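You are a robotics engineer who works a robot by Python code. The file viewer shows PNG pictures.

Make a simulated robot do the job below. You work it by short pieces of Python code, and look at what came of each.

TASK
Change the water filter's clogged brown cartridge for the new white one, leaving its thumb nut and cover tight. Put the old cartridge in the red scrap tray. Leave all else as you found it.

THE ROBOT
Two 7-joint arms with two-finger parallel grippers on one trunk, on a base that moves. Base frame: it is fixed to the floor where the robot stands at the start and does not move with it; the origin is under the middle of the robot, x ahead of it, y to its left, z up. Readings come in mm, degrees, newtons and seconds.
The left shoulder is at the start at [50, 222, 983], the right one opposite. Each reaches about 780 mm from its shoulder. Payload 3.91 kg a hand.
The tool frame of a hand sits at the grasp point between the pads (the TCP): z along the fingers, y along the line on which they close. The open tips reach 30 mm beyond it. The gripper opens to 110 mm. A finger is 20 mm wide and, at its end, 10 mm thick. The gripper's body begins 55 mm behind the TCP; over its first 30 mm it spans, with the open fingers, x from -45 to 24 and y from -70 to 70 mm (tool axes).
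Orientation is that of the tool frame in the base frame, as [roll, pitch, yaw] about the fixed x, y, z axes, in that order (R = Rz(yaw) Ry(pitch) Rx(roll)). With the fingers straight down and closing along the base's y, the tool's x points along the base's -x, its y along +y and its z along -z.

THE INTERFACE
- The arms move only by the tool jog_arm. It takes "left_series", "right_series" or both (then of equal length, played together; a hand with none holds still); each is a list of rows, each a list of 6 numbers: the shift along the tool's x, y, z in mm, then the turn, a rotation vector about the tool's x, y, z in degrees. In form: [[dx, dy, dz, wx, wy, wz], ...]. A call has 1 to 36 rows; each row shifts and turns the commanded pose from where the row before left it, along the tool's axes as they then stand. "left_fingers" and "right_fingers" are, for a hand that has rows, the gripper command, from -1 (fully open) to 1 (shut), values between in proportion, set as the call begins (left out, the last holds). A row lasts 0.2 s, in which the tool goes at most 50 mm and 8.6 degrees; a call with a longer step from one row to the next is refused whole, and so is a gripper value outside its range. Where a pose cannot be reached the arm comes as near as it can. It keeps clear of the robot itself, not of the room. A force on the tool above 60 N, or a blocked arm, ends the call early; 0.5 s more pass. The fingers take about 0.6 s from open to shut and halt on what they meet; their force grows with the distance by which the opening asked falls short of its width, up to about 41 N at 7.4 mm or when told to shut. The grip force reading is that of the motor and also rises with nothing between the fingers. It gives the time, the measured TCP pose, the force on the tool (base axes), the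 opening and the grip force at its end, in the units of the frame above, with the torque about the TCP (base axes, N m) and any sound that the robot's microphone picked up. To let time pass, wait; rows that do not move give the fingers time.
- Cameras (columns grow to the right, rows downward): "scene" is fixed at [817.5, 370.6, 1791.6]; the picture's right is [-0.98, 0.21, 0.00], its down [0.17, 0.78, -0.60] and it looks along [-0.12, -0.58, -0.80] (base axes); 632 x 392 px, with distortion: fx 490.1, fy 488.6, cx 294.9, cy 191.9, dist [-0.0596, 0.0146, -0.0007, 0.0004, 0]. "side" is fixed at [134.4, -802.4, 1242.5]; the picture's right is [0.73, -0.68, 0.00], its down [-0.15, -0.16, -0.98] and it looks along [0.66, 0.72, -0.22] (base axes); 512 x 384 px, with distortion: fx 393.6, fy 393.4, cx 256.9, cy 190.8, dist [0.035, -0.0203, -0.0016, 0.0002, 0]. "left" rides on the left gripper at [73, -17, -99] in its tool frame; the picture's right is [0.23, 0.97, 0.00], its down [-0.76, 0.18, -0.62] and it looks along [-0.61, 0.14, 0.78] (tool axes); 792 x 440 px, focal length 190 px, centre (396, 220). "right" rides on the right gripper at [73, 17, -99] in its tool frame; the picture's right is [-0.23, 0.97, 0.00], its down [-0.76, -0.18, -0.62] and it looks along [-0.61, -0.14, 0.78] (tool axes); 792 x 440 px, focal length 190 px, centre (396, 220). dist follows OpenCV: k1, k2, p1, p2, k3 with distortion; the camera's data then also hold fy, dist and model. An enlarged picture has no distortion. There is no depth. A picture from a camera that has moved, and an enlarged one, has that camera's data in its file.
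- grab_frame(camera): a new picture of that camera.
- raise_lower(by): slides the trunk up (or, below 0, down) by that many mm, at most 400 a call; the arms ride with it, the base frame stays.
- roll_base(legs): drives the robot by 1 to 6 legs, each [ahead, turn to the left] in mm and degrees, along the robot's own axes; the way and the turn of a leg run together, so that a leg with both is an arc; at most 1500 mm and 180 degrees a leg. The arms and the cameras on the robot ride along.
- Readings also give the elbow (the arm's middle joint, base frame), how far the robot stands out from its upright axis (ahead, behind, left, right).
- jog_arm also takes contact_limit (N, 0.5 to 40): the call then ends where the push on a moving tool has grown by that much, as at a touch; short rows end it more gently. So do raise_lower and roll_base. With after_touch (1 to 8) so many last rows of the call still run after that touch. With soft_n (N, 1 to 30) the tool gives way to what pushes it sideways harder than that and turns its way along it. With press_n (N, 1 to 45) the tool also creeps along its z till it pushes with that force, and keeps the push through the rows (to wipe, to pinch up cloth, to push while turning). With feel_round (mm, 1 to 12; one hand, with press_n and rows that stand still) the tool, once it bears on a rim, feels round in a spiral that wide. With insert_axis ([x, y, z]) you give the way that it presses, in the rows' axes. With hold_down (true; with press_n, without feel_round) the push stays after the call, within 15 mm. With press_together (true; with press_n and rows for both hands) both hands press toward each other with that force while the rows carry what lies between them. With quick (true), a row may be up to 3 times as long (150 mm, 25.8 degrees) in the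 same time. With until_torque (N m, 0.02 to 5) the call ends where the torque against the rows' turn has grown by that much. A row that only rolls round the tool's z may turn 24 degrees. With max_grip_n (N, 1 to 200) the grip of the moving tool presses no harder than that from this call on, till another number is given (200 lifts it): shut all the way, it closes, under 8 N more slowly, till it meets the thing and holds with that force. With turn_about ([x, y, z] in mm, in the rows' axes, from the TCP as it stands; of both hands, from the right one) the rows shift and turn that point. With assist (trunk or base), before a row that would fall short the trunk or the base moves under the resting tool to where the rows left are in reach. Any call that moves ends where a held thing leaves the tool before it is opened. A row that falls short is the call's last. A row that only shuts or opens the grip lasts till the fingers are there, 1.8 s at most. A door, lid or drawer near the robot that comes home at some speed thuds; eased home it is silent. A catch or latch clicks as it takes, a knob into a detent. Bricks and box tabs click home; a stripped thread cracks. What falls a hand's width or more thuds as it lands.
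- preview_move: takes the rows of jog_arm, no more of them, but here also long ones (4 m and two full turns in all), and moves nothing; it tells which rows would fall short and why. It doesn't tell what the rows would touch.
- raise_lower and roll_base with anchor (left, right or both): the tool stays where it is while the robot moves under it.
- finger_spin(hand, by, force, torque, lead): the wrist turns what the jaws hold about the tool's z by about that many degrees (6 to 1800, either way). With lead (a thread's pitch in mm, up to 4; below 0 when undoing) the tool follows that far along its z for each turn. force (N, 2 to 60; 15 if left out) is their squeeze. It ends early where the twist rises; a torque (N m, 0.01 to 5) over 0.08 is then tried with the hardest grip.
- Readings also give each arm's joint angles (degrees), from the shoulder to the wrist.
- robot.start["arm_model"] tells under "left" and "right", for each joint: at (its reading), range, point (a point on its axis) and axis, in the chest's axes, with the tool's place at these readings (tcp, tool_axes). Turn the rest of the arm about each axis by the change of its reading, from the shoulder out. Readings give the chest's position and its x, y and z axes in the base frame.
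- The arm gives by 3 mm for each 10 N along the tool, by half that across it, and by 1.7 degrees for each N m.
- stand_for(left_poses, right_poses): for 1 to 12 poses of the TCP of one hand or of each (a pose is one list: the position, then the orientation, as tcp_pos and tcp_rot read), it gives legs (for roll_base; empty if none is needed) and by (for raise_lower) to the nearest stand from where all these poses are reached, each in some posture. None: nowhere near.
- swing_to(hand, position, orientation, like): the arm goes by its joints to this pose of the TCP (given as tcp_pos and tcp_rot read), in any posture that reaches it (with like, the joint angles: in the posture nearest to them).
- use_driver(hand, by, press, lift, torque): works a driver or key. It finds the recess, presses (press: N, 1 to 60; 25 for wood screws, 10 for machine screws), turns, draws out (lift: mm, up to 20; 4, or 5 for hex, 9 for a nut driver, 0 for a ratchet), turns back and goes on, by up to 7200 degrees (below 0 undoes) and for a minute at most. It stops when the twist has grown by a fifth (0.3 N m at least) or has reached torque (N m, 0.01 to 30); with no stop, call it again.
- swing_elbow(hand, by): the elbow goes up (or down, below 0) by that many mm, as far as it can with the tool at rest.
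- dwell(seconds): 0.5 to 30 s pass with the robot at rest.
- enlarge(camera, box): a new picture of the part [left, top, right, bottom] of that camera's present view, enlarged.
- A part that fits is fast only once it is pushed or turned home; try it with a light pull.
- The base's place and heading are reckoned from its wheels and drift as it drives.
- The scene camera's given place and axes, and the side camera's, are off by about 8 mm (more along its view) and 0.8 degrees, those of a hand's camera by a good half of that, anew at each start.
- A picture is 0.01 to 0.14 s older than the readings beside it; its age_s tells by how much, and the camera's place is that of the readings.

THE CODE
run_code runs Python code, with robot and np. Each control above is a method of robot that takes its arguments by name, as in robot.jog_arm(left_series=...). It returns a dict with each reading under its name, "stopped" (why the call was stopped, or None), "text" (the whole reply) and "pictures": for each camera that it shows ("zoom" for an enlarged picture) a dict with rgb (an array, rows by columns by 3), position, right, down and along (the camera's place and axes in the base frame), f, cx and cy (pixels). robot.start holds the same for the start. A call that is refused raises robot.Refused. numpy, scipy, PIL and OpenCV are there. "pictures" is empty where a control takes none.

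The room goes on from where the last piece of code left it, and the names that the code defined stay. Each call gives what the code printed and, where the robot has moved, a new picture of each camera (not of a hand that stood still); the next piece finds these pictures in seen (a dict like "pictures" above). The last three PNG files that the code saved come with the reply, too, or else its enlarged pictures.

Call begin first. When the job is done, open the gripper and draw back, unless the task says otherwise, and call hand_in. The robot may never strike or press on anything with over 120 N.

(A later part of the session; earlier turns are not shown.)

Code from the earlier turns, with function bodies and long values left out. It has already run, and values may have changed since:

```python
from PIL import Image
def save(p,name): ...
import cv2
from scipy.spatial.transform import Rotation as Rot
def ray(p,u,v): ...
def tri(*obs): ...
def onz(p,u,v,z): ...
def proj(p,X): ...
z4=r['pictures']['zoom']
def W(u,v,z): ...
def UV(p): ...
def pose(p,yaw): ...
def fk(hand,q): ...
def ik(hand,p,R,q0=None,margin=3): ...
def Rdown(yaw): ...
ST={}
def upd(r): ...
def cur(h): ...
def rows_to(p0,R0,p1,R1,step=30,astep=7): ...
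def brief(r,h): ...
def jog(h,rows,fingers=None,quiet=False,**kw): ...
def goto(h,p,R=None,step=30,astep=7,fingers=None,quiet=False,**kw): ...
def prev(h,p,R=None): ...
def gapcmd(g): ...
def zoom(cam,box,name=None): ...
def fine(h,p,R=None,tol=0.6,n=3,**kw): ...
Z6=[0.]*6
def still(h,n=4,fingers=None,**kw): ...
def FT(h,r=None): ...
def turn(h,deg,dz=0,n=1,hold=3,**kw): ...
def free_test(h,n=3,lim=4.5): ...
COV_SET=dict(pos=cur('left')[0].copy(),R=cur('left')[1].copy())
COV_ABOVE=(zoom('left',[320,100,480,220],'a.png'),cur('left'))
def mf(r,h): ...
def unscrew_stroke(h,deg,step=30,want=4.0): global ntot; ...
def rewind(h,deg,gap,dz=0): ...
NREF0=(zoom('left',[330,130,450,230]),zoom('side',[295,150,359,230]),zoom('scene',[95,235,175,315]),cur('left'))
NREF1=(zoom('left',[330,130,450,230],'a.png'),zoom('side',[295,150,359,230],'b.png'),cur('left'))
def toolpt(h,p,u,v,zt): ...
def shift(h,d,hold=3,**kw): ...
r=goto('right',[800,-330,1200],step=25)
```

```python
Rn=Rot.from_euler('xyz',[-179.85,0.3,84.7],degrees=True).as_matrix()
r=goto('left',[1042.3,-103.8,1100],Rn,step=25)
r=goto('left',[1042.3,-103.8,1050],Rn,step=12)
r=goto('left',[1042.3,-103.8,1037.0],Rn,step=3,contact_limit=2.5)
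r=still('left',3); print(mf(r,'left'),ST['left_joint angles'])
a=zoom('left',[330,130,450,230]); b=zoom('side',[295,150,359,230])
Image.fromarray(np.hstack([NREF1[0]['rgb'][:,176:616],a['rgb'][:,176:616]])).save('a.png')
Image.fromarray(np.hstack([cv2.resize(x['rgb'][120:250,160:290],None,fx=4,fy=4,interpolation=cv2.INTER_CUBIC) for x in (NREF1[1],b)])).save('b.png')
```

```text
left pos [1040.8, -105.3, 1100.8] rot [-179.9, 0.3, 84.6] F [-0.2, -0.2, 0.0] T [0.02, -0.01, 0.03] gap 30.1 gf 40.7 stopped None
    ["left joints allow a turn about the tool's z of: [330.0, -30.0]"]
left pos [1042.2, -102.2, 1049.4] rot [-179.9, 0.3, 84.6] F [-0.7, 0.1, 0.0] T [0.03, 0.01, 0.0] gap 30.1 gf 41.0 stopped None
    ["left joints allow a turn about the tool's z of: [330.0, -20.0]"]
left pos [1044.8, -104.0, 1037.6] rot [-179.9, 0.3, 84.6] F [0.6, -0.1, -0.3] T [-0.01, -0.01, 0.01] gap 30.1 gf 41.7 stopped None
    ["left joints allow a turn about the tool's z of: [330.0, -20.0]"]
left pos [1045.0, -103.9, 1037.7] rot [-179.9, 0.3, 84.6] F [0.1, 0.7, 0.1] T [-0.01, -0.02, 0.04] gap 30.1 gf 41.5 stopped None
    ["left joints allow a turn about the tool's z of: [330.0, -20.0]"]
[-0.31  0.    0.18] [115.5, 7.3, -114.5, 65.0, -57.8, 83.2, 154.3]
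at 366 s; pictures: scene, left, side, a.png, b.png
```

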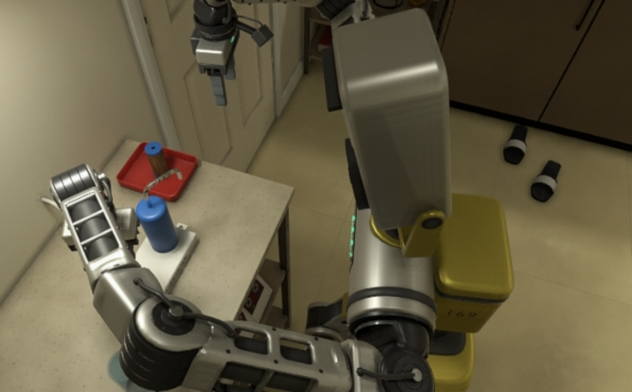

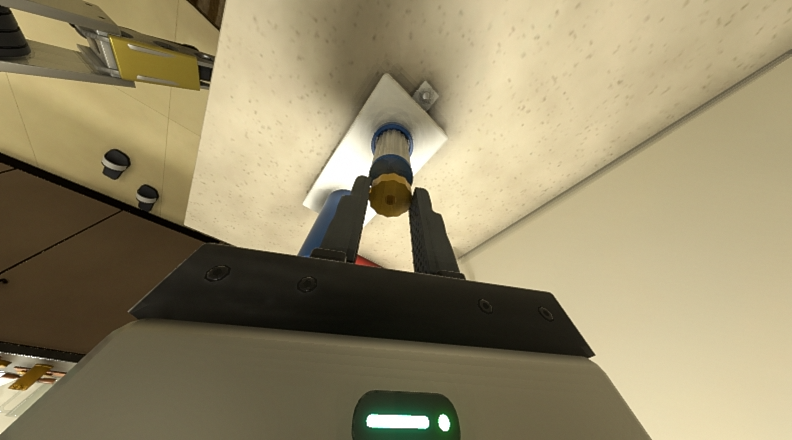

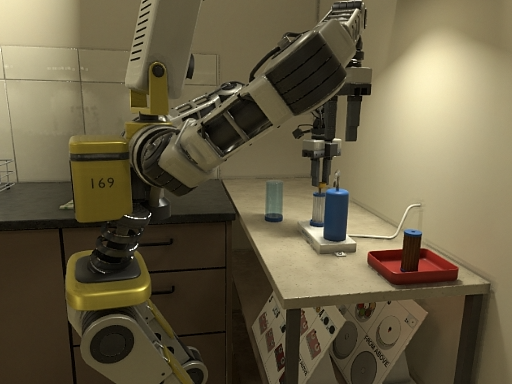

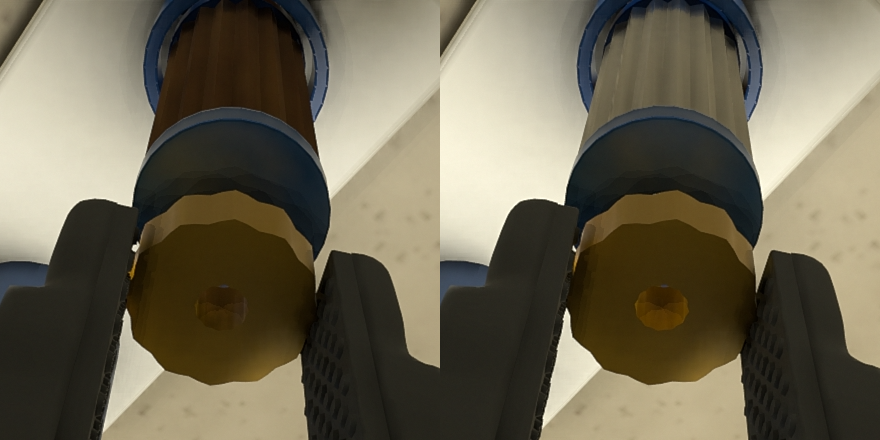

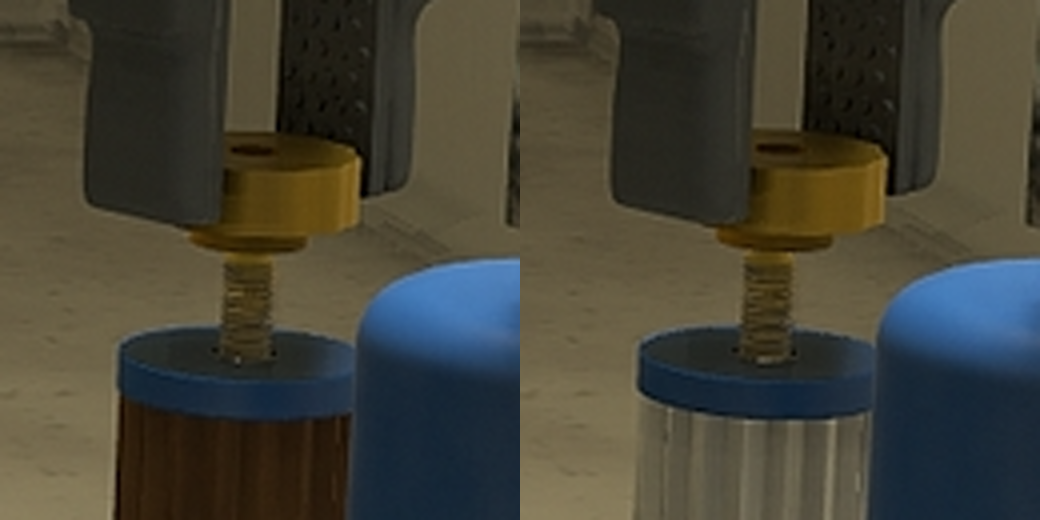

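```python
r=shift('left',[-1.4,-0.1,0])
a=zoom('left',[330,130,450,230])
r=jog('left',[[0,0,1,0,0,0]]*18,contact_limit=2.5)
r=still('left',4); print(mf(r,'left'))
a2=zoom('left',[330,130,450,230]); b=zoom('side',[295,150,359,230])
Image.fromarray(np.hstack([NREF1[0]['rgb'][:,176:616],a['rgb'][:,176:616],a2['rgb'][:,176:616]])).save('a.png')
Image.fromarray(np.hstack([cv2.resize(x['rgb'][120:250,160:290],None,fx=4,fy=4,interpolation=cv2.INTER_CUBIC) for x in (NREF0[1],b)])).save('b.png')
```

```text
left pos [1042.0, -105.0, 1036.8] rot [-179.9, 0.4, 84.6] F [0.0, -0.8, -1.4] T [-0.03, -0.01, 0.01] gap 30.1 gf 40.8 stopped None
    ["left joints allow a turn about the tool's z of: [330.0, -20.0]"]
left pos [1041.9, -103.7, 1034.5] rot [-179.8, 0.3, 84.7] F [0.6, 1.2, 0.0] T [-0.03, -0.02, -0.02] gap 30.1 gf 41.4 stopped stopped in row 4 (left hand): the force on the tool changed by as much as was asked; the commanded pose now lies on the row's line, as far along as the tool got
    ["left joints allow a turn about the tool's z of: [330.0, -20.0]", "stopped in row 4 (left hand): the force on the tool changed by as much as was asked; the commanded pose now lies on the row's line, as far along as the tool got"]
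left pos [1041.9, -103.7, 1034.6] rot [-179.9, 0.3, 84.7] F [-0.2, 0.0, 0.4] T [-0.03, -0.02, -0.04] gap 30.1 gf 40.7 stopped None
    ["left joints allow a turn about the tool's z of: [330.0, -20.0]"]
[ 0.28  0.08 -0.27]
at 369 s; pictures: scene, side, a.png, b.png
```

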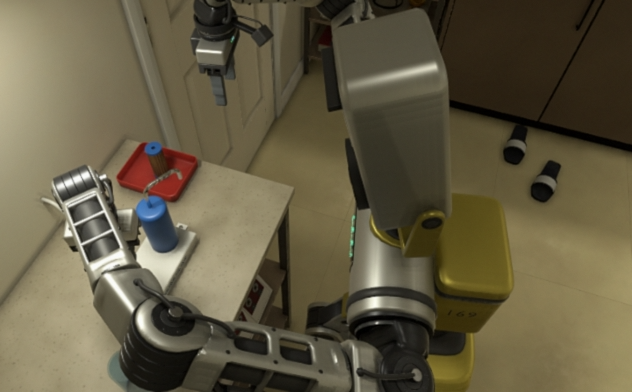

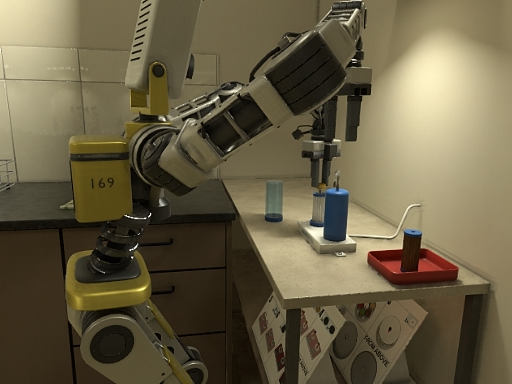

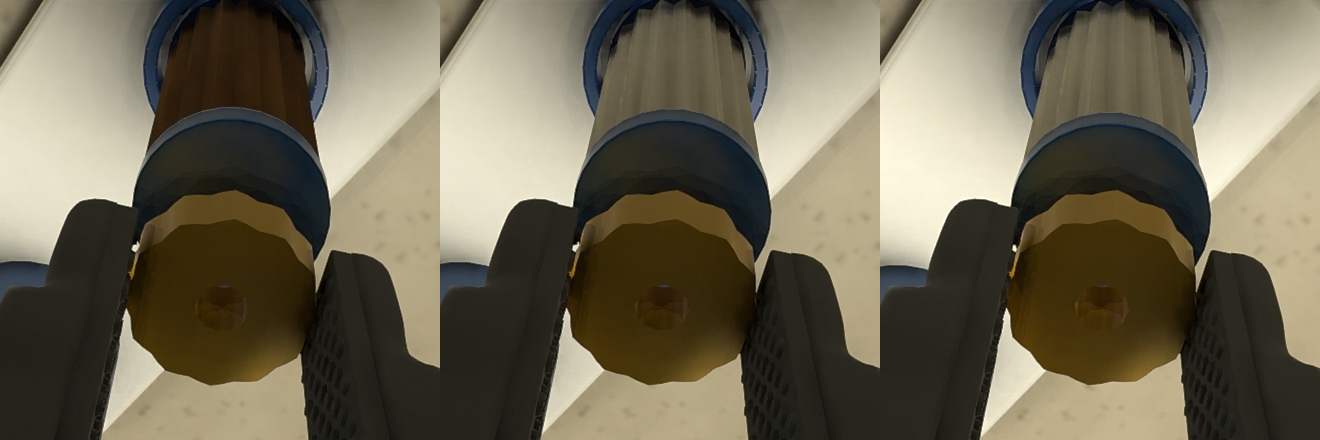

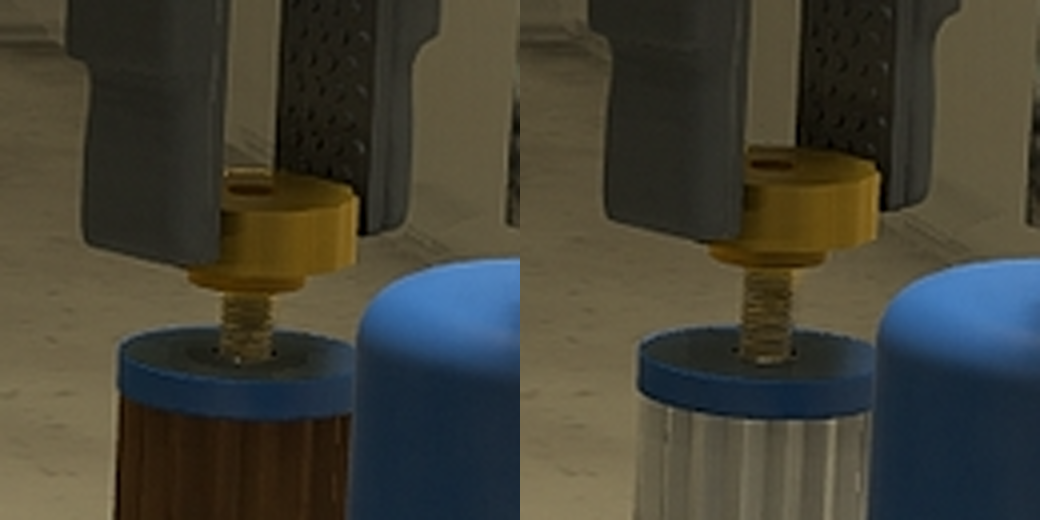

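```python
for k in range(5):
    r=jog('left',[[0,0,0.7,0,0,0]]+[Z6]*4,quiet=True); f=mf(r,'left'); print(r['left_tcp_pos'],f,r['left_ft_torque'])
    if f[2]>3.5: break
```

```text
[1041.9, -103.7, 1034.6] [ 0.7   0.27 -0.13] [0.02, 0.01, 0.0]
[1042.5, -104.6, 1034.0] [ 0.34 -0.08 -0.1 ] [-0.03, -0.03, 0.04]
[1042.6, -103.7, 1032.3] [-0.08  0.02  0.04] [0.0, 0.01, 0.04]
[1042.9, -104.1, 1032.3] [0.92 1.4  0.22] [0.03, -0.04, -0.02]
[1042.9, -104.2, 1032.3] [ 1.78  2.18 -0.32] [0.08, -0.03, 0.0]
at 374 s; pictures: scene, side
```

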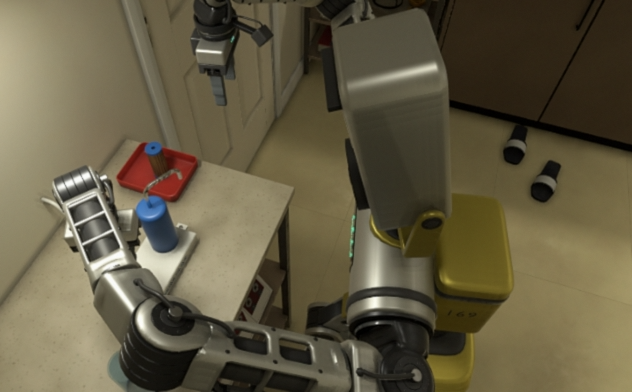

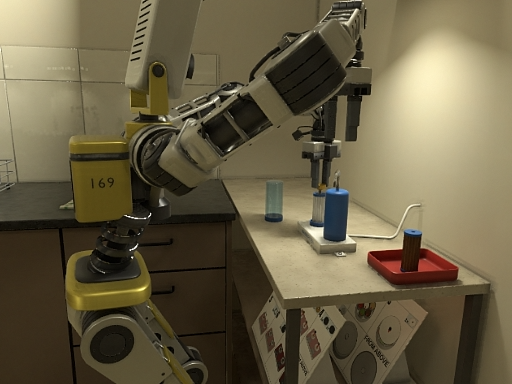

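```python
def step_comply(h,dz,deg=0,gain=0.2,n=1,hold=4,**kw):
    f=mf(ST,h); R=cur(h)[1]
    lat=np.array([f[0],f[1],0.]); lat=np.where(np.abs(lat)>0.6,lat,0)*gain
    lat=R.T@np.clip(lat,-0.8,0.8)
    rows=[[float(lat[0]),float(lat[1]),dz/n,0,0,deg/n]]+[[0,0,dz/n,0,0,deg/n]]*(n-1)+[Z6]*hold
    r=jog(h,rows,quiet=True,**kw)
    snd=[l for l in r['text'].split('\n') if not l.startswith(('left','right','time_s','trunk travel','robot x','stands out','chest '))]
    print(r[h+'_tcp_pos'],r[h+'_tcp_rot'],'F',mf(r,h) if h+'_mean force' in r else None,'Tz',FT(h)[1][2],'gap',r[h+'_finger_gap'],snd or '')
    return r
for k in range(14):
    r=step_comply('left',0.9)
    if mf(r,'left')[2]>3: break
a2=zoom('left',[330,130,450,230],'a.png'); b=zoom('side',[295,150,359,230],'b.png')
```

```text
[1043.1, -104.1, 1030.0] [-179.9, 0.3, 84.7] F [-0.02  0.03 -0.1 ] Tz -0.01 gap 30.1 
[1043.1, -103.8, 1028.5] [-179.8, 0.3, 84.6] F [ 0.16  0.1  -0.09] Tz -0.01 gap 30.1 
[1043.1, -103.8, 1028.6] [-179.8, 0.3, 84.6] F [ 0.04 -0.15 -0.15] Tz -0.01 gap 30.1 
[1043.8, -103.3, 1028.3] [-179.8, 0.3, 84.6] F [-0.23  0.46 -0.05] Tz -0.03 gap 30.1 
[1043.8, -103.3, 1028.4] [-179.8, 0.3, 84.6] F [ 0.14 -0.05  0.03] Tz 0.03 gap 30.1 
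[1042.5, -103.1, 1027.2] [-180.0, 0.3, 84.8] F [2.2  0.53 0.08] Tz 0.0 gap 30.1 
[1043.9, -102.9, 1023.6] [-179.9, 0.3, 84.7] F [ 1.57  0.71 -0.82] Tz 0.01 gap 30.1 
[1043.9, -102.9, 1023.6] [-179.9, 0.3, 84.7] F [ 0.09  0.74 -0.61] Tz 0.02 gap 30.1 
[1043.9, -102.8, 1023.6] [180.0, 0.5, 84.8] F [ 1.98 -0.37  3.86] Tz 0.01 gap 30.1
at 384 s; pictures: scene, left, side, a.png, b.png
```

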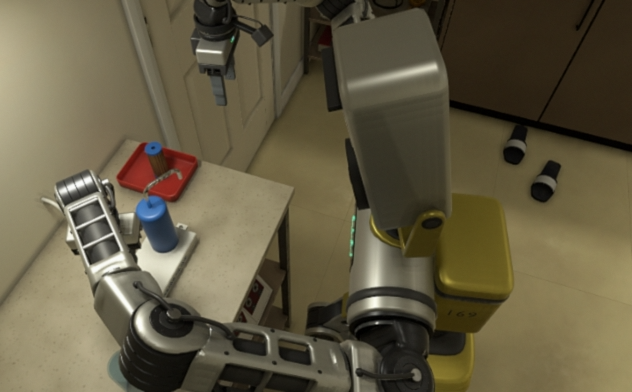

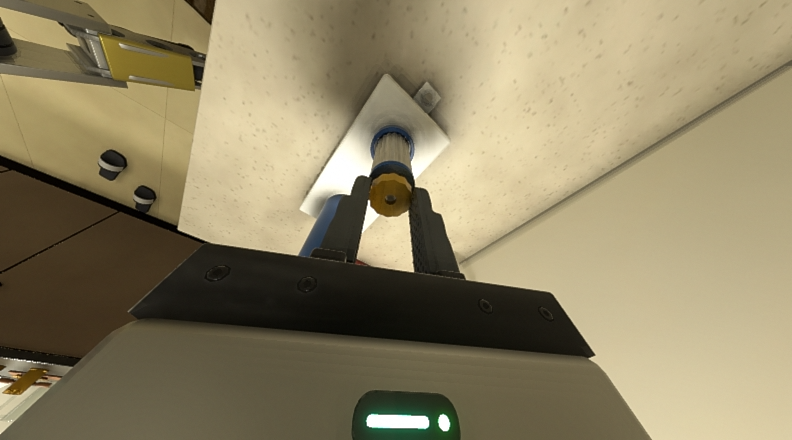

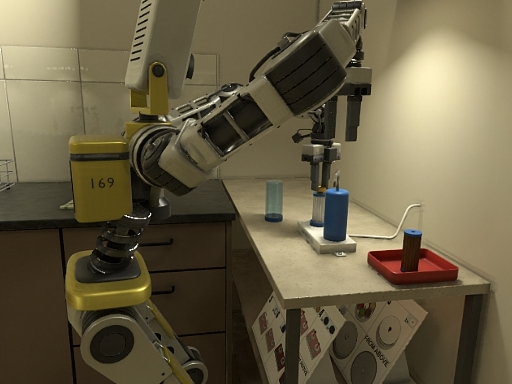

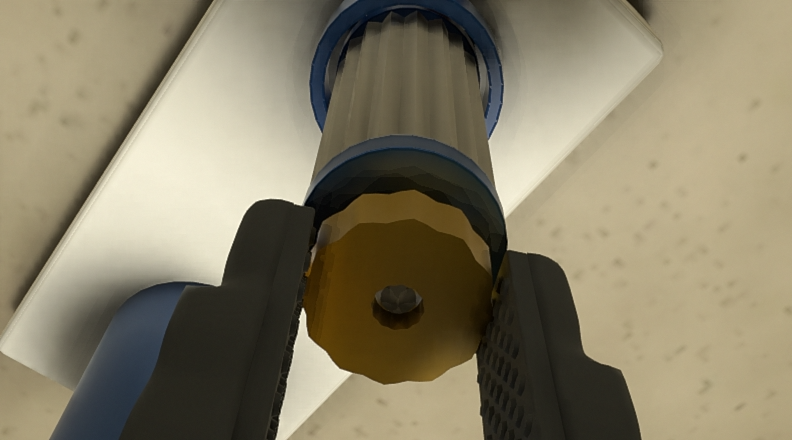

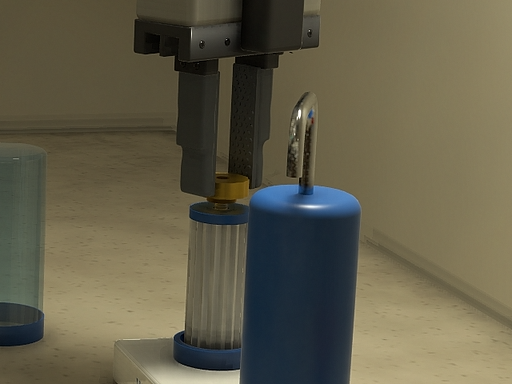

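```python
def screw_stroke(h,deg,pitch,step=30,want=3.0,tlim=0.07):
    global stot
    done=0
    while done<deg-1e-6:
        fz=mf(ST,h)[2]
        dz=float(np.clip(pitch*step/360+0.2*(want-fz),-0.6,0.9))
        print(stot+step,end=' ')
        r=step_comply(h,dz,step,gain=0.08,n=2,hold=3); done+=step; stot+=step
        if r['stopped'] or np.abs(mf(r,h)).max()>15: return 'stop'
        if FT(h)[1][2]<-tlim: return 'torque'
    return 'more'
stot=0
print(screw_stroke('left',300,1.25,tlim=0.09))
print('free?',free_test('left',n=4,lim=3.0))
```

```text
30 [1044.3, -103.0, 1023.5] [179.9, 0.3, 55.0] F [ 2.97 -0.79  2.19] Tz -0.02 gap 30.1 
60 [1044.8, -104.7, 1023.4] [-179.9, 0.2, 25.1] F [ 2.25 -1.13  3.57] Tz -0.01 gap 30.1 
90 [1044.8, -105.2, 1023.3] [-179.9, 0.2, -4.9] F [ 0.14 -0.37  1.73] Tz 0.02 gap 30.1 
120 [1043.0, -104.4, 1023.5] [180.0, 0.1, -35.1] F [ 1.1  -3.16  4.78] Tz 0.02 gap 30.1 
150 [1042.7, -104.6, 1023.4] [180.0, -0.1, -65.3] F [-0.08 -2.44  2.47] Tz -0.05 gap 30.0 
180 [1044.0, -104.7, 1022.3] [179.9, -0.1, -95.0] F [-0.89 -2.53  2.49] Tz 0.0 gap 30.0 
210 [1043.7, -104.4, 1022.2] [179.9, -0.5, -125.5] F [-2.56 -4.02  2.44] Tz -0.03 gap 30.0 
240 [1043.0, -105.4, 1024.1] [-179.8, -0.6, -155.4] F [-1.23 -4.6   2.97] Tz -0.04 gap 30.0 
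270 [1043.0, -105.2, 1024.0] [-179.9, -0.3, 174.6] F [-2.09 -2.3   2.33] Tz 0.0 gap 30.0 
300 [1043.1, -105.0, 1023.9] [-179.9, -0.6, 144.7] F [-2.98 -0.18  2.81] Tz -0.03 gap 30.0 
more
yaw [-179.8, -0.6, 144.7] pos [1043.1, -105.0, 1023.9] Ft [ 1.5 -1.3 -2.9] Tt [0.03 0.02 0.02] gap 30.0  
   fz 2.78
yaw [-179.8, -0.6, 144.9] pos [1043.2, -104.9, 1023.9] Ft [ 1.1 -2.3 -1.1] Tt [ 0.12 -0.02 -0.01] gap 30.0  
   fz 1.21
yaw [-179.8, -0.5, 144.8] pos [1043.2, -104.9, 1023.9] Ft [ 2.7 -3.   0.4] Tt [0.12 0.14 0.  ] gap 29.7  
   fz -1.0
yaw [-179.8, -0.5, 144.8] pos [1043.2, -104.9, 1023.9] Ft [ 1.4 -0.7  4.2] Tt [ 0.17  0.08 -0.05] gap 29.7  
   fz -3.4
free? False
at 399 s; pictures: scene, left, side
```

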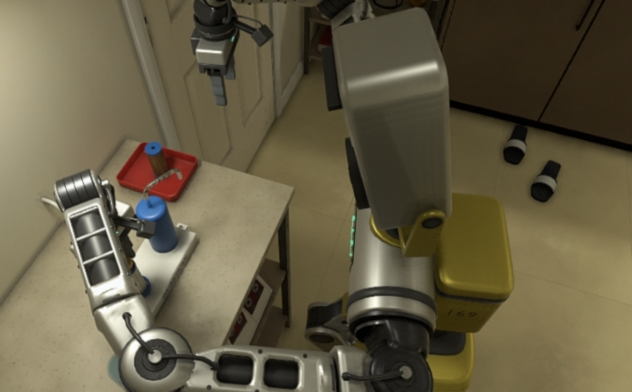

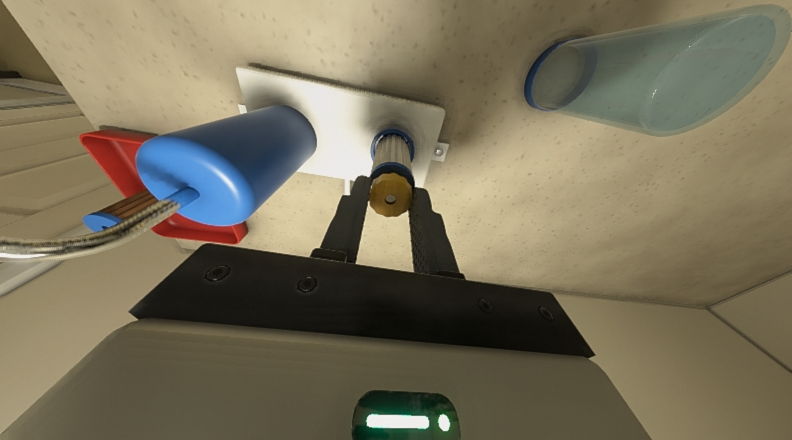

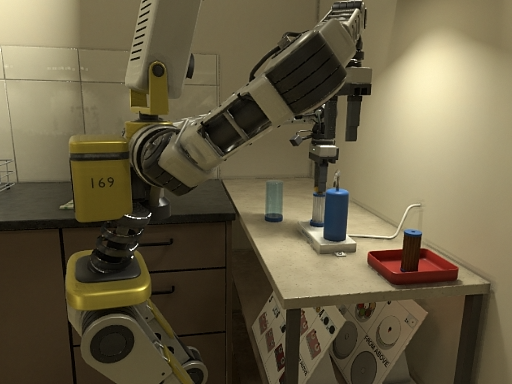

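```python
def rewind2(h,deg,gap,pos):
    fz=mf(ST,h)[2]
    jog(h,[[0,0,float(np.clip(-fz*0.35,-2,3)),0,0,0],Z6],quiet=True)
    jog(h,[Z6]*3,gapcmd(gap),quiet=True)
    n=int(np.ceil(abs(deg)/22))
    jog(h,[[0,0,0,0,0,deg/n]]*n+[Z6]*2,quiet=True)
    yaw=ST[h+'_tcp_rot'][2]-180
    goto(h,pos,Rdown(yaw),quiet=True)
    r=jog(h,[Z6]*7,1,quiet=True)
    print('regrip',r[h+'_tcp_pos'],r[h+'_tcp_rot'],mf(r,h),r[h+'_finger_gap'])
    return r
AX=np.array([1043.2,-104.1])
for s in range(3):
    zt=1017.5+(1460-stot)/360*1.25
    rewind2('left',-300,46,[AX[0],AX[1],zt])
    res=screw_stroke('left',300,1.25,want=1.5,tlim=0.09); print(res)
    if res!='more': break
a2=zoom('left',[330,130,450,230],'a.png'); b=zoom('side',[295,150,359,230],'b.png')
```

```text
regrip [1042.9, -102.7, 1021.4] [-179.9, -0.1, 84.8] [-0.26  0.13  0.11] 30.7
330 [1043.5, -103.0, 1021.3] [179.9, -0.2, 55.0] F [ 3.   -1.84 -0.02] Tz -0.02 gap 30.7 
360 [1044.6, -104.1, 1020.1] [-179.9, -0.1, 24.7] F [ 2.2  -1.64  0.36] Tz 0.0 gap 30.7 
390 [1044.4, -104.3, 1019.7] [-180.0, -0.1, -5.0] F [ 2.33 -3.14  0.95] Tz -0.01 gap 30.7 
420 [1044.2, -106.1, 1020.6] [179.9, -0.2, -35.3] F [ 1.37 -3.59 -0.08] Tz -0.03 gap 30.7 
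450 [1044.1, -106.0, 1021.0] [-179.9, -0.1, -65.2] F [ 1.31 -5.05  1.37] Tz -0.04 gap 30.7 
480 [1042.2, -106.3, 1019.5] [-179.8, -0.2, -95.4] F [-2.55 -3.41  1.62] Tz -0.03 gap 30.7 
510 [1042.6, -104.9, 1020.5] [-179.9, 0.0, -125.4] F [-3.11 -0.1   1.08] Tz -0.04 gap 30.7 
540 [1042.1, -105.2, 1019.7] [-179.9, -0.1, -155.3] F [-2.43 -0.16  1.6 ] Tz 0.01 gap 30.7 
570 [1040.9, -104.3, 1018.8] [180.0, -0.1, 175.0] F [-2.86  1.22  1.82] Tz -0.02 gap 30.7 
600 [1042.6, -103.1, 1019.3] [-180.0, -0.2, 145.2] F [-2.7   3.37  2.25] Tz -0.02 gap 30.7 
more
regrip [1043.3, -104.2, 1020.2] [-179.8, -0.1, 85.0] [-1.38 -0.4  -0.25] 29.4
630 [1043.3, -104.6, 1020.1] [-179.7, 0.2, 54.7] F [-3.27  1.68 -0.13] Tz -0.01 gap 29.2 
660 [1043.2, -104.6, 1020.0] [-179.8, 0.1, 24.9] F [-3.98  0.76 -0.04] Tz -0.04 gap 29.1 
690 [1043.2, -104.5, 1019.9] [179.9, 0.2, -5.2] F [-3.12 -1.46 -0.58] Tz -0.05 gap 29.1 
720 [1043.3, -104.4, 1019.8] [179.8, 0.1, -35.1] F [-2.47  0.82  1.8 ] Tz -0.0 gap 29.1 
750 [1043.5, -104.2, 1019.7] [179.9, 0.0, -65.1] F [-0.73 -0.85  2.67] Tz 0.03 gap 29.1 
780 [1043.4, -104.2, 1019.6] [-180.0, 0.0, -95.4] F [-0.29 -3.19  1.85] Tz 0.03 gap 29.1 
810 [1043.4, -104.1, 1019.5] [-179.8, 0.0, -125.3] F [-0.6  -3.17  2.22] Tz -0.01 gap 29.1 
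840 [1043.5, -104.2, 1019.4] [-179.8, 0.1, -155.1] F [-0.05  0.23  2.37] Tz 0.01 gap 29.1 
870 [1043.5, -104.2, 1019.3] [-179.7, 0.1, 175.2] F [ 0.53 -0.67  2.62] Tz -0.07 gap 29.1 
900 [1043.5, -104.2, 1019.2] [-179.9, 0.1, 145.0] F [-0.06 -2.4   1.04] Tz -0.0 gap 29.1 
more
regrip [1044.0, -106.3, 1020.6] [-179.6, -0.1, 85.2] [-0.48  0.12 -0.05] 30.2
930 [1042.1, -106.3, 1020.7] [-179.6, -0.1, 55.2] F [-1.09  0.5   0.08] Tz -0.05 gap 30.2 
960 [1041.2, -105.7, 1020.5] [-179.7, 0.3, 25.0] F [-4.93  3.44  0.06] Tz -0.03 gap 30.2 
990 [1040.9, -103.6, 1020.8] [-179.6, 0.3, -5.0] F [-2.46  2.8   0.49] Tz -0.04 gap 30.2 
1020 [1042.1, -102.8, 1019.2] [-179.4, 0.3, -34.8] F [-1.95  3.25  1.6 ] Tz -0.04 gap 30.2 
1050 [1042.3, -102.0, 1019.7] [-179.6, 0.5, -64.9] F [-1.19  5.02  2.04] Tz 0.01 gap 30.2 
1080 [1043.0, -101.9, 1019.5] [-179.6, 0.5, -94.9] F [1.   3.29 1.73] Tz -0.05 gap 30.2 
1110 [1044.7, -102.5, 1019.3] [-179.6, 0.2, -125.0] F [2.97 1.77 1.76] Tz -0.05 gap 30.2 
1140 [1045.5, -103.1, 1018.7] [-179.6, 0.2, -154.7] F [5.31 1.94 1.79] Tz -0.07 gap 30.2 
1170 [1045.1, -103.9, 1019.0] [-179.6, 0.2, 175.3] F [ 5.4  -2.46  0.26] Tz -0.02 gap 30.2 
1200 [1044.3, -105.8, 1019.1] [-179.5, 0.2, 145.1] F [ 2.87 -3.47 -0.21] Tz -0.03 gap 30.2 
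more
at 454 s; pictures: scene, left, side, a.png, b.png
```

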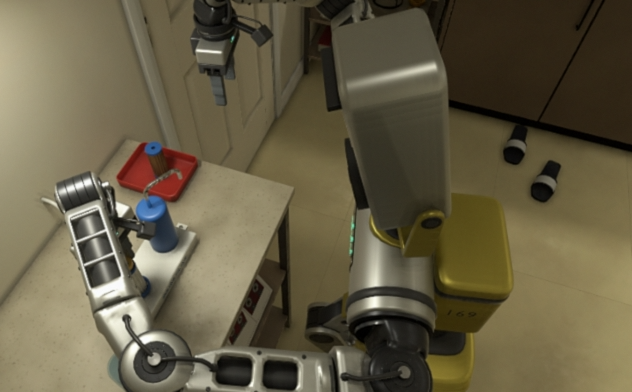

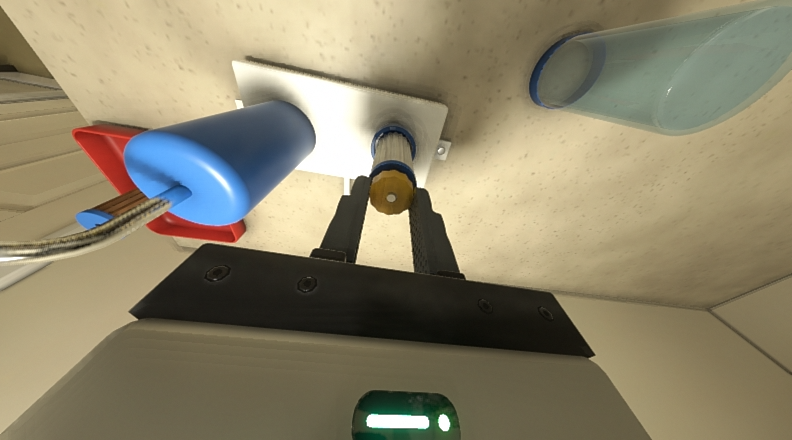

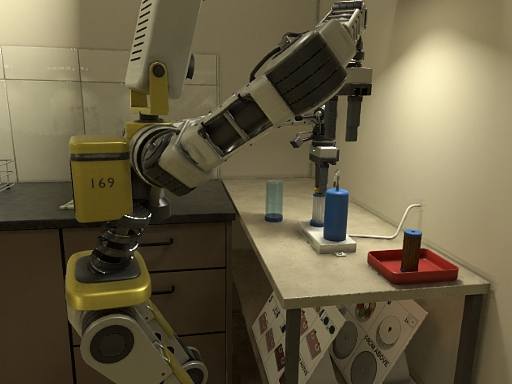

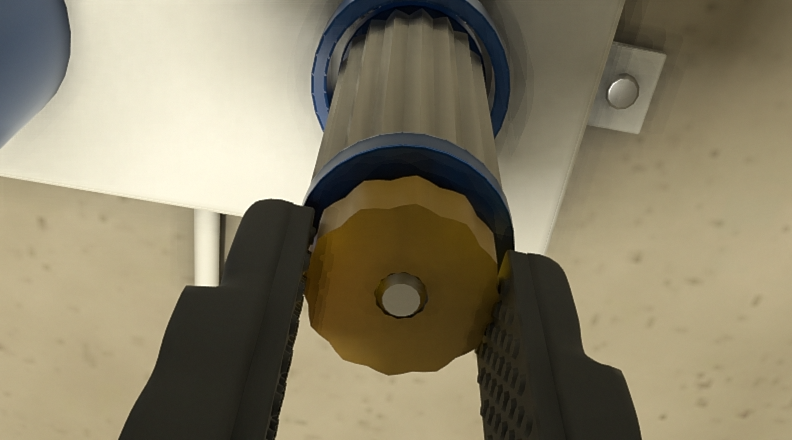

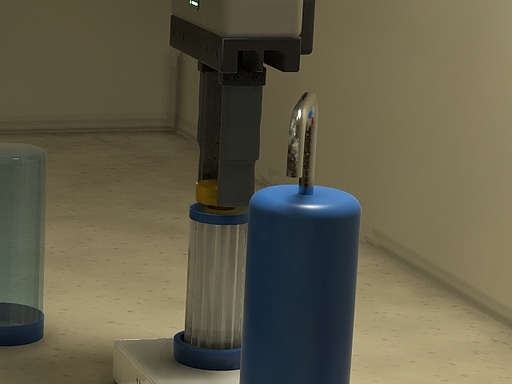

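```python
rewind2('left',-330,46,[AX[0],AX[1],1017.5])
res=screw_stroke('left',150,1.25,want=1.0,tlim=0.08); print(res)
def tz(h,n=4):
    v=[]
    for i in range(n):
        upd(robot.dwell(seconds=0.5)); v.append(FT(h)[1][2])
    return float(np.mean(v))
if res=='more':
    res=screw_stroke('left',170,1.25,step=10,want=1.0,tlim=0.08); print(res)
print(tz('left'))
a2=zoom('left',[330,130,450,230],'a.png'); b=zoom('side',[295,150,359,230],'b.png')
```

```text
regrip [1043.8, -105.1, 1017.7] [179.9, -0.1, 115.0] [ 2.16 -0.3  -0.01] 29.0
1230 [1043.6, -104.6, 1015.9] [180.0, -0.1, 85.0] F [0.6  0.31 0.15] Tz 0.04 gap 29.0 
1260 [1041.6, -106.2, 1016.9] [180.0, -0.3, 54.9] F [-0.81  0.06  0.01] Tz 0.02 gap 29.0 
1290 [1041.1, -105.7, 1016.8] [-179.9, -0.2, 24.6] F [-3.37  1.67  1.66] Tz 0.01 gap 29.0 
1320 [1041.9, -104.7, 1017.8] [180.0, -0.1, -5.1] F [-5.78  2.97  0.02] Tz -0.03 gap 29.0 
1350 [1041.7, -103.5, 1017.3] [179.7, -0.1, -35.1] F [-3.    4.47  0.27] Tz -0.04 gap 28.4 
more
1360 [1042.0, -103.4, 1017.3] [179.7, 0.1, -45.2] F [-2.6   4.02 -0.06] Tz 0.01 gap 28.4 
1370 [1042.2, -103.3, 1017.3] [179.6, 0.1, -55.0] F [-0.31  2.99  1.2 ] Tz -0.03 gap 28.4 
1380 [1041.7, -102.4, 1017.0] [179.6, 0.0, -65.2] F [-0.35  2.76  1.96] Tz 0.02 gap 28.4 
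1390 [1041.9, -102.3, 1017.0] [179.5, 0.0, -74.7] F [0.01 3.17 0.29] Tz 0.0 gap 28.4 
1400 [1042.1, -102.2, 1017.0] [179.8, -0.2, -85.2] F [ 1.47  2.44 -0.05] Tz -0.01 gap 28.4 
1410 [1041.9, -103.4, 1017.5] [179.8, -0.1, -95.2] F [1.42 2.31 2.96] Tz -0.02 gap 28.4 
1420 [1042.1, -103.5, 1017.5] [179.7, -0.1, -105.0] F [2.97 2.37 0.19] Tz 0.01 gap 28.4 
1430 [1042.3, -103.6, 1017.5] [179.7, 0.0, -115.2] F [3.8  1.51 0.61] Tz -0.06 gap 28.4 
1440 [1043.8, -103.2, 1016.8] [179.7, -0.1, -124.9] F [ 3.4  -0.78  0.49] Tz -0.07 gap 28.4 
1450 [1044.0, -103.4, 1016.8] [179.7, -0.1, -135.1] F [1.13 0.26 2.33] Tz -0.06 gap 28.4 
1460 [1044.2, -103.7, 1016.7] [179.5, 0.0, -144.7] F [0.38 2.18 0.61] Tz -0.15 gap 28.4 
torque
-0.055
at 482 s; pictures: scene, left, side, a.png, b.png
```

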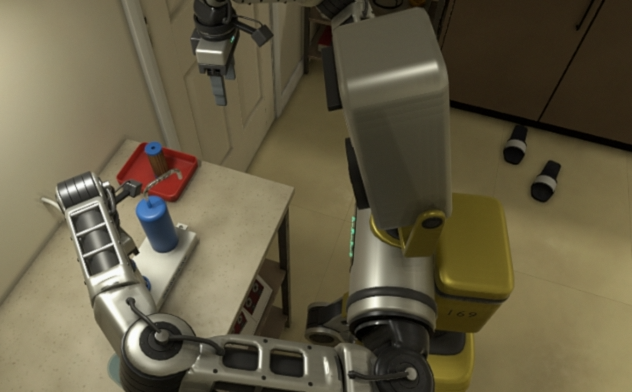

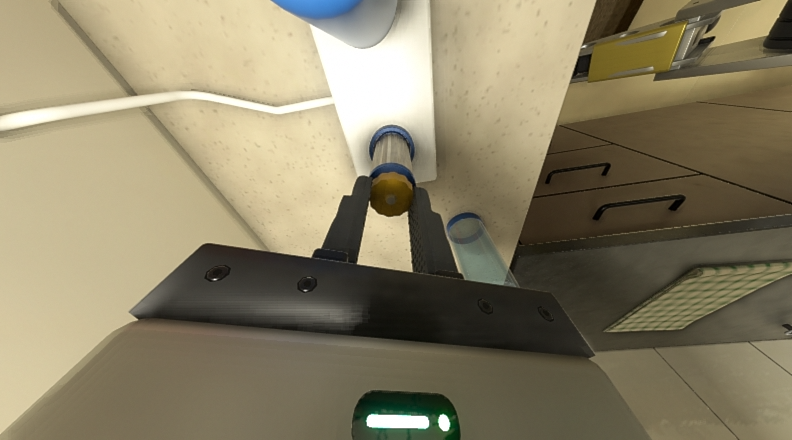

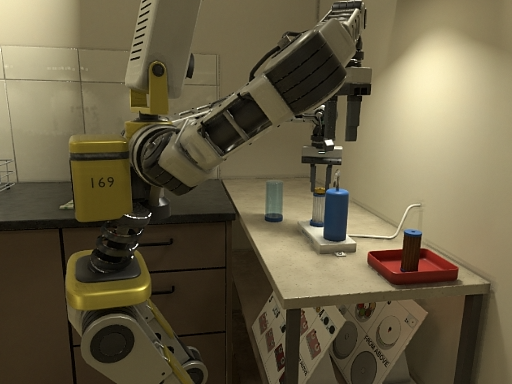

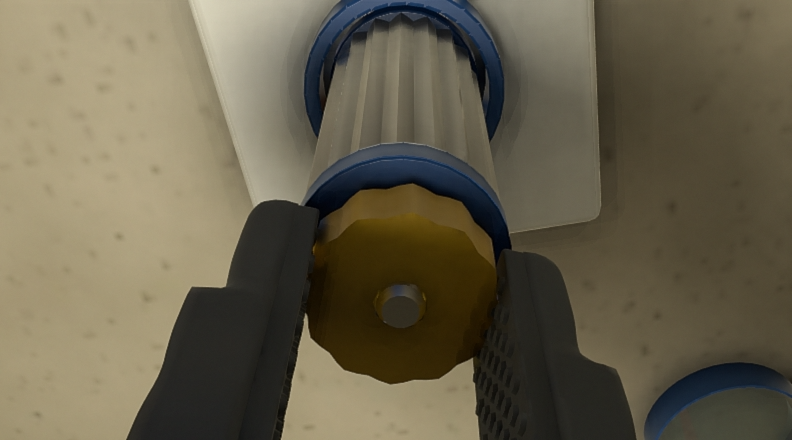

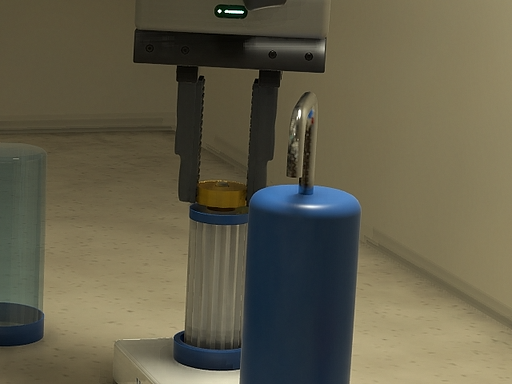

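```python
for k in range(20):
    print(stot+3,end=' '); r=step_comply('left',0.01,3,gain=0.08,hold=2); stot+=3
    if FT('left')[1][2]<-0.24 or r['stopped']: break
print(tz('left'))
a2=zoom('left',[330,130,450,230],'a.png')
```

```text
1463 [1044.2, -103.7, 1016.7] [179.5, 0.1, -147.5] F [3.18 1.99 1.85] Tz -0.14 gap 28.4 
1466 [1043.3, -104.1, 1017.1] [179.7, 0.0, -150.7] F [2.91 0.76 1.27] Tz -0.21 gap 28.4 
1469 [1043.3, -104.1, 1017.1] [179.7, 0.0, -153.5] F [ 3.61 -1.94  1.06] Tz -0.23 gap 28.4 
1472 [1043.3, -104.1, 1017.1] [179.7, -0.1, -156.8] F [ 3.53 -1.59  1.73] Tz -0.2 gap 28.4 
1475 [1043.4, -104.2, 1017.1] [179.7, 0.0, -159.5] F [ 1.07 -1.57  1.93] Tz -0.23 gap 28.4 
1478 [1043.4, -104.2, 1017.1] [179.7, -0.1, -162.5] F [ 0.87 -2.49  2.93] Tz -0.24 gap 28.4 
1481 [1043.4, -104.3, 1017.1] [179.9, -0.1, -165.8] F [ 0.52 -0.82  2.78] Tz -0.22 gap 28.4 
1484 [1043.4, -104.4, 1017.1] [180.0, -0.1, -168.4] F [ 1.22 -2.27  2.65] Tz -0.23 gap 28.4 
1487 [1043.4, -104.4, 1017.1] [180.0, -0.1, -171.7] F [ 1.2  -1.13  2.45] Tz -0.22 gap 28.4 
1490 [1043.4, -104.5, 1017.1] [180.0, -0.1, -174.4] F [-2.16 -0.01 -0.2 ] Tz -0.22 gap 28.4 
1493 [1043.5, -104.6, 1017.1] [179.8, -0.2, -177.5] F [-0.78  0.02  0.03] Tz -0.24 gap 28.4 
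1496 [1043.5, -104.8, 1016.7] [179.9, -0.2, 179.3] F [-0.44 -0.49 -0.32] Tz -0.23 gap 28.4 
1499 [1043.5, -104.8, 1016.7] [179.9, -0.2, 176.7] F [-0.72 -0.32 -0.01] Tz -0.22 gap 28.3 
1502 [1043.5, -104.9, 1016.7] [179.9, 0.0, 173.5] F [-0.89 -0.2  -0.16] Tz -0.23 gap 28.3 
1505 [1043.5, -104.9, 1016.7] [179.8, -0.1, 170.4] F [-0.46 -2.79  0.38] Tz -0.29 gap 28.3 
-0.135
at 494 s; pictures: scene, left, side, a.png
```

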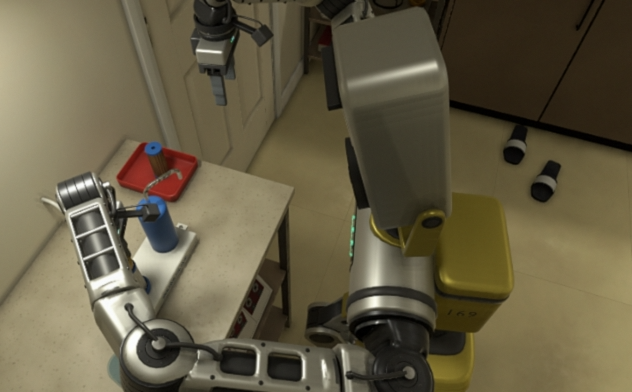

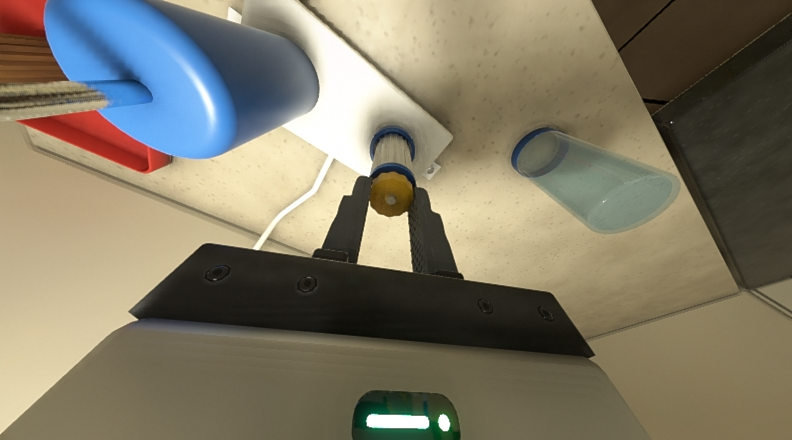

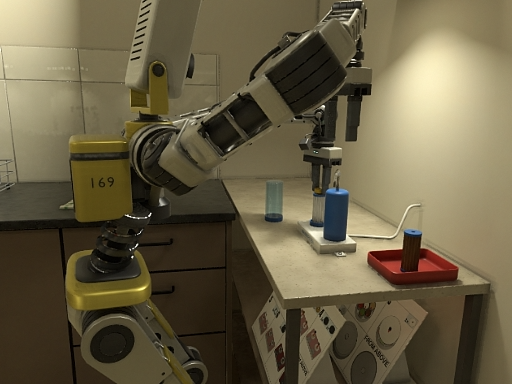

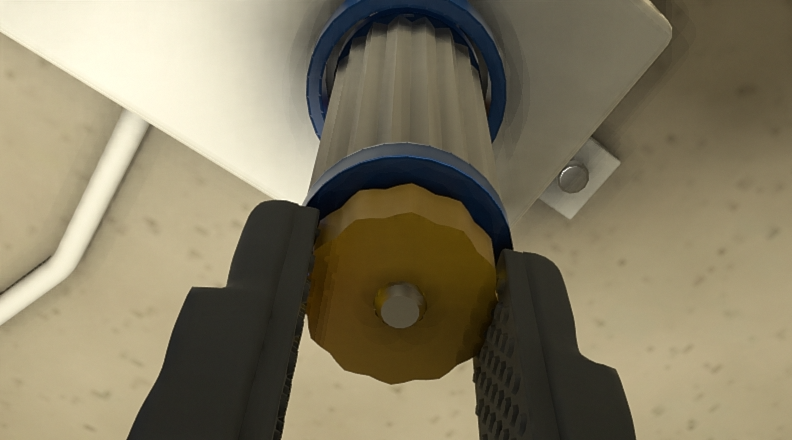

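```python
box=[362,165,422,225]
i0=zoom('left',box); s0=zoom('scene',[105,245,145,285]); 
r=jog('left',[[0,0,0,0,0,1]]*6,until_torque=0.35); print(r['text'])
i1=zoom('left',box)
def gam(x): return (255*(x/255.)**0.6).astype(np.uint8)
Image.fromarray(np.hstack([gam(i0['rgb'][:,176:616]),gam(i1['rgb'][:,176:616])])).save('a.png')
```

```text
left pos [1043.4, -105.1, 1016.6] rot [-180.0, 0.0, 164.7] F [0.9, -4.3, 0.8] T [0.27, -0.02, 0.38] gap 28.3 gf 41.3 stopped None
    ["left joints allow a turn about the tool's z of: [50.0, -310.0]"]
time_s: 496.7
left_tcp_pos: [1043.4, -105.1, 1016.6]
left_tcp_rot: [-180.0, 0.0, 164.7]
left_wrist_force: [0.9, -4.3, 0.8]
left_ft_torque: [0.27, -0.02, 0.38]
left_finger_gap: 28.3
left_finger_force: 41.3
left_joint angles: [104.5, 10.1, -99.0, 66.1, -74.4, 90.1, -121.2]
left_elbow: [948.2, 166.6, 1201.0]
right_tcp_pos: [803.4, -331.4, 1198.0]
right_tcp_rot: [180.0, 0.1, 160.0]
right_wrist_force: [-0.5, -0.1, -0.5]
right_ft_torque: [0.0, -0.02, 0.02]
right_finger_gap: 61.7
right_finger_force: 0.1
right_joint angles: [140.7, 53.2, -105.5, 98.7, -56.0, 110.7, -131.6]
right_elbow: [562.2, -443.4, 1275.4]
left joints allow a turn about the tool's z of: [50.0, -310.0]
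trunk travel left (down, up): [-370.0, 112.0]
robot x, y, heading: [544.5, 37.3, -19.2]
stands out: [567.0, 293.0, 322.0, 518.0]
chest position: [544.3, 38.6, 1129.5]
chest axes: [[0.9436, -0.3312, 0.0], [0.3312, 0.9436, 0.0005], [-0.0001, -0.0005, 1.0]]
at 497 s; pictures: scene, left, side, a.png
```

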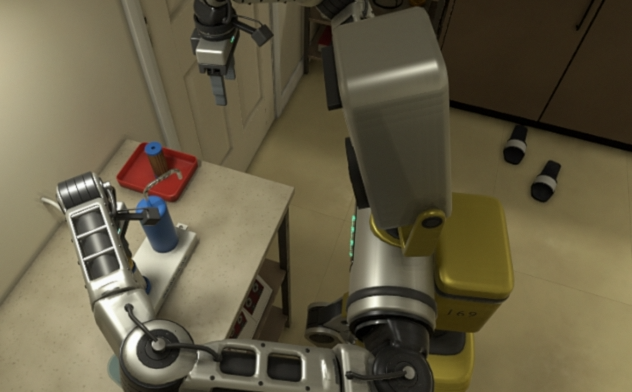

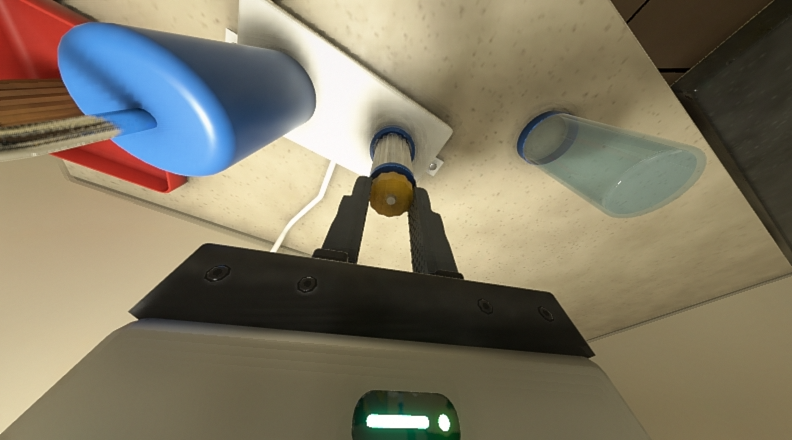

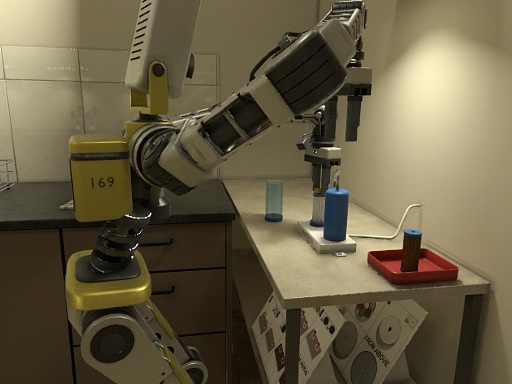

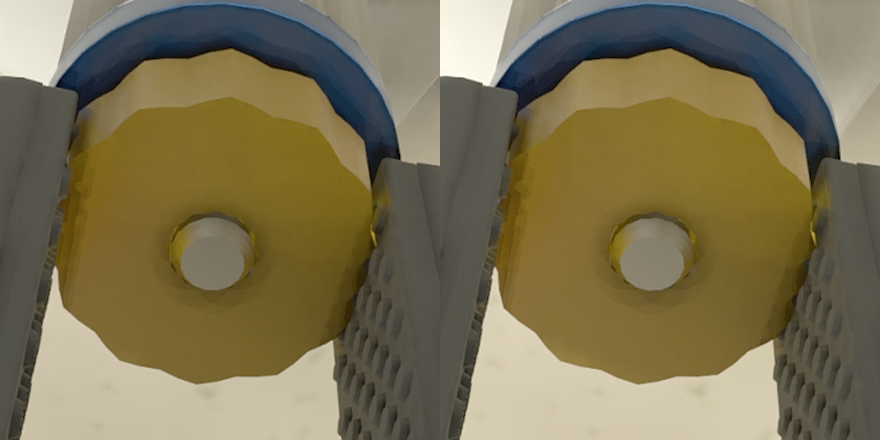

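```python
r=still('left',4,fingers=gapcmd(50))
r=jog('left',[[0,0,-10,0,0,0]]*6+[Z6]*2)
b=zoom('side',[295,170,359,240])
Image.fromarray(np.hstack([cv2.resize(x['rgb'][70:170,160:270],None,fx=4,fy=4,interpolation=cv2.INTER_CUBIC) for x in (z4,b)])).save('b.png')
p=COV_SET['pos']
r=goto('left',[p[0],p[1],1076],Rdown(-15),step=25,fingers=gapcmd(84))
print(ST['left_joint angles'])
# wind the wrist anticlockwise, so that a full clockwise stroke is left for the cover
r=jog('left',[[0,0,0,0,0,-20]]*8+[Z6]*2)
r=goto('left',[p[0]-0.5,p[1]-0.5,1075.5],Rdown(145))
r=still('left',3)
a=zoom('left',[320,100,480,220])
Image.fromarray(np.hstack([COV_ABOVE[0]['rgb'][:,126:566],a['rgb'][:,126:566]])).save('a.png')
print(COV_ABOVE[1][0],COV_SET['pos'])
```

```text
left pos [1043.4, -105.2, 1016.6] rot [-180.0, 0.0, 164.6] F [-0.4, 0.3, -0.6] T [0.01, 0.0, 0.0] gap 49.7 gf 0.0 stopped None
    ["left joints allow a turn about the tool's z of: [50.0, -310.0]"]
left pos [1043.5, -103.1, 1077.8] rot [179.9, 0.0, 163.8] F [0.0, 0.2, -0.6] T [-0.02, -0.02, 0.04] gap 49.7 gf 0.0 stopped None
    ["left joints allow a turn about the tool's z of: [50.0, -310.0]"]
left pos [1039.1, 79.5, 1073.8] rot [-179.8, -0.1, 164.8] F [-0.8, -0.5, -0.2] T [-0.02, 0.02, -0.01] gap 83.8 gf 0.1 stopped None
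    ["left joints allow a turn about the tool's z of: [50.0, -310.0]"]
[112.8, 43.6, -96.0, 94.7, -72.6, 98.3, -124.4]
left pos [1040.8, 76.5, 1074.1] rot [179.9, 0.0, -34.5] F [-0.9, -0.3, 0.6] T [-0.03, 0.01, 0.0] gap 83.8 gf 0.0 stopped None
    ["left joints allow a turn about the tool's z of: [210.0, -150.0]"]
left pos [1041.4, 79.0, 1075.0] rot [180.0, 0.0, -35.3] F [0.2, -0.7, 0.0] T [0.01, -0.01, 0.01] gap 83.8 gf 0.1 stopped None
    ["left joints allow a turn about the tool's z of: [210.0, -150.0]"]
left pos [1041.3, 78.5, 1074.7] rot [180.0, 0.0, -35.3] F [-0.5, -1.2, -0.4] T [0.0, -0.01, 0.02] gap 83.8 gf 0.1 stopped None
    ["left joints allow a turn about the tool's z of: [210.0, -150.0]"]
[1039.5   75.9 1075.3] [1040.8   77.1  966. ]
at 506 s; pictures: scene, left, side, b.png, a.png
```

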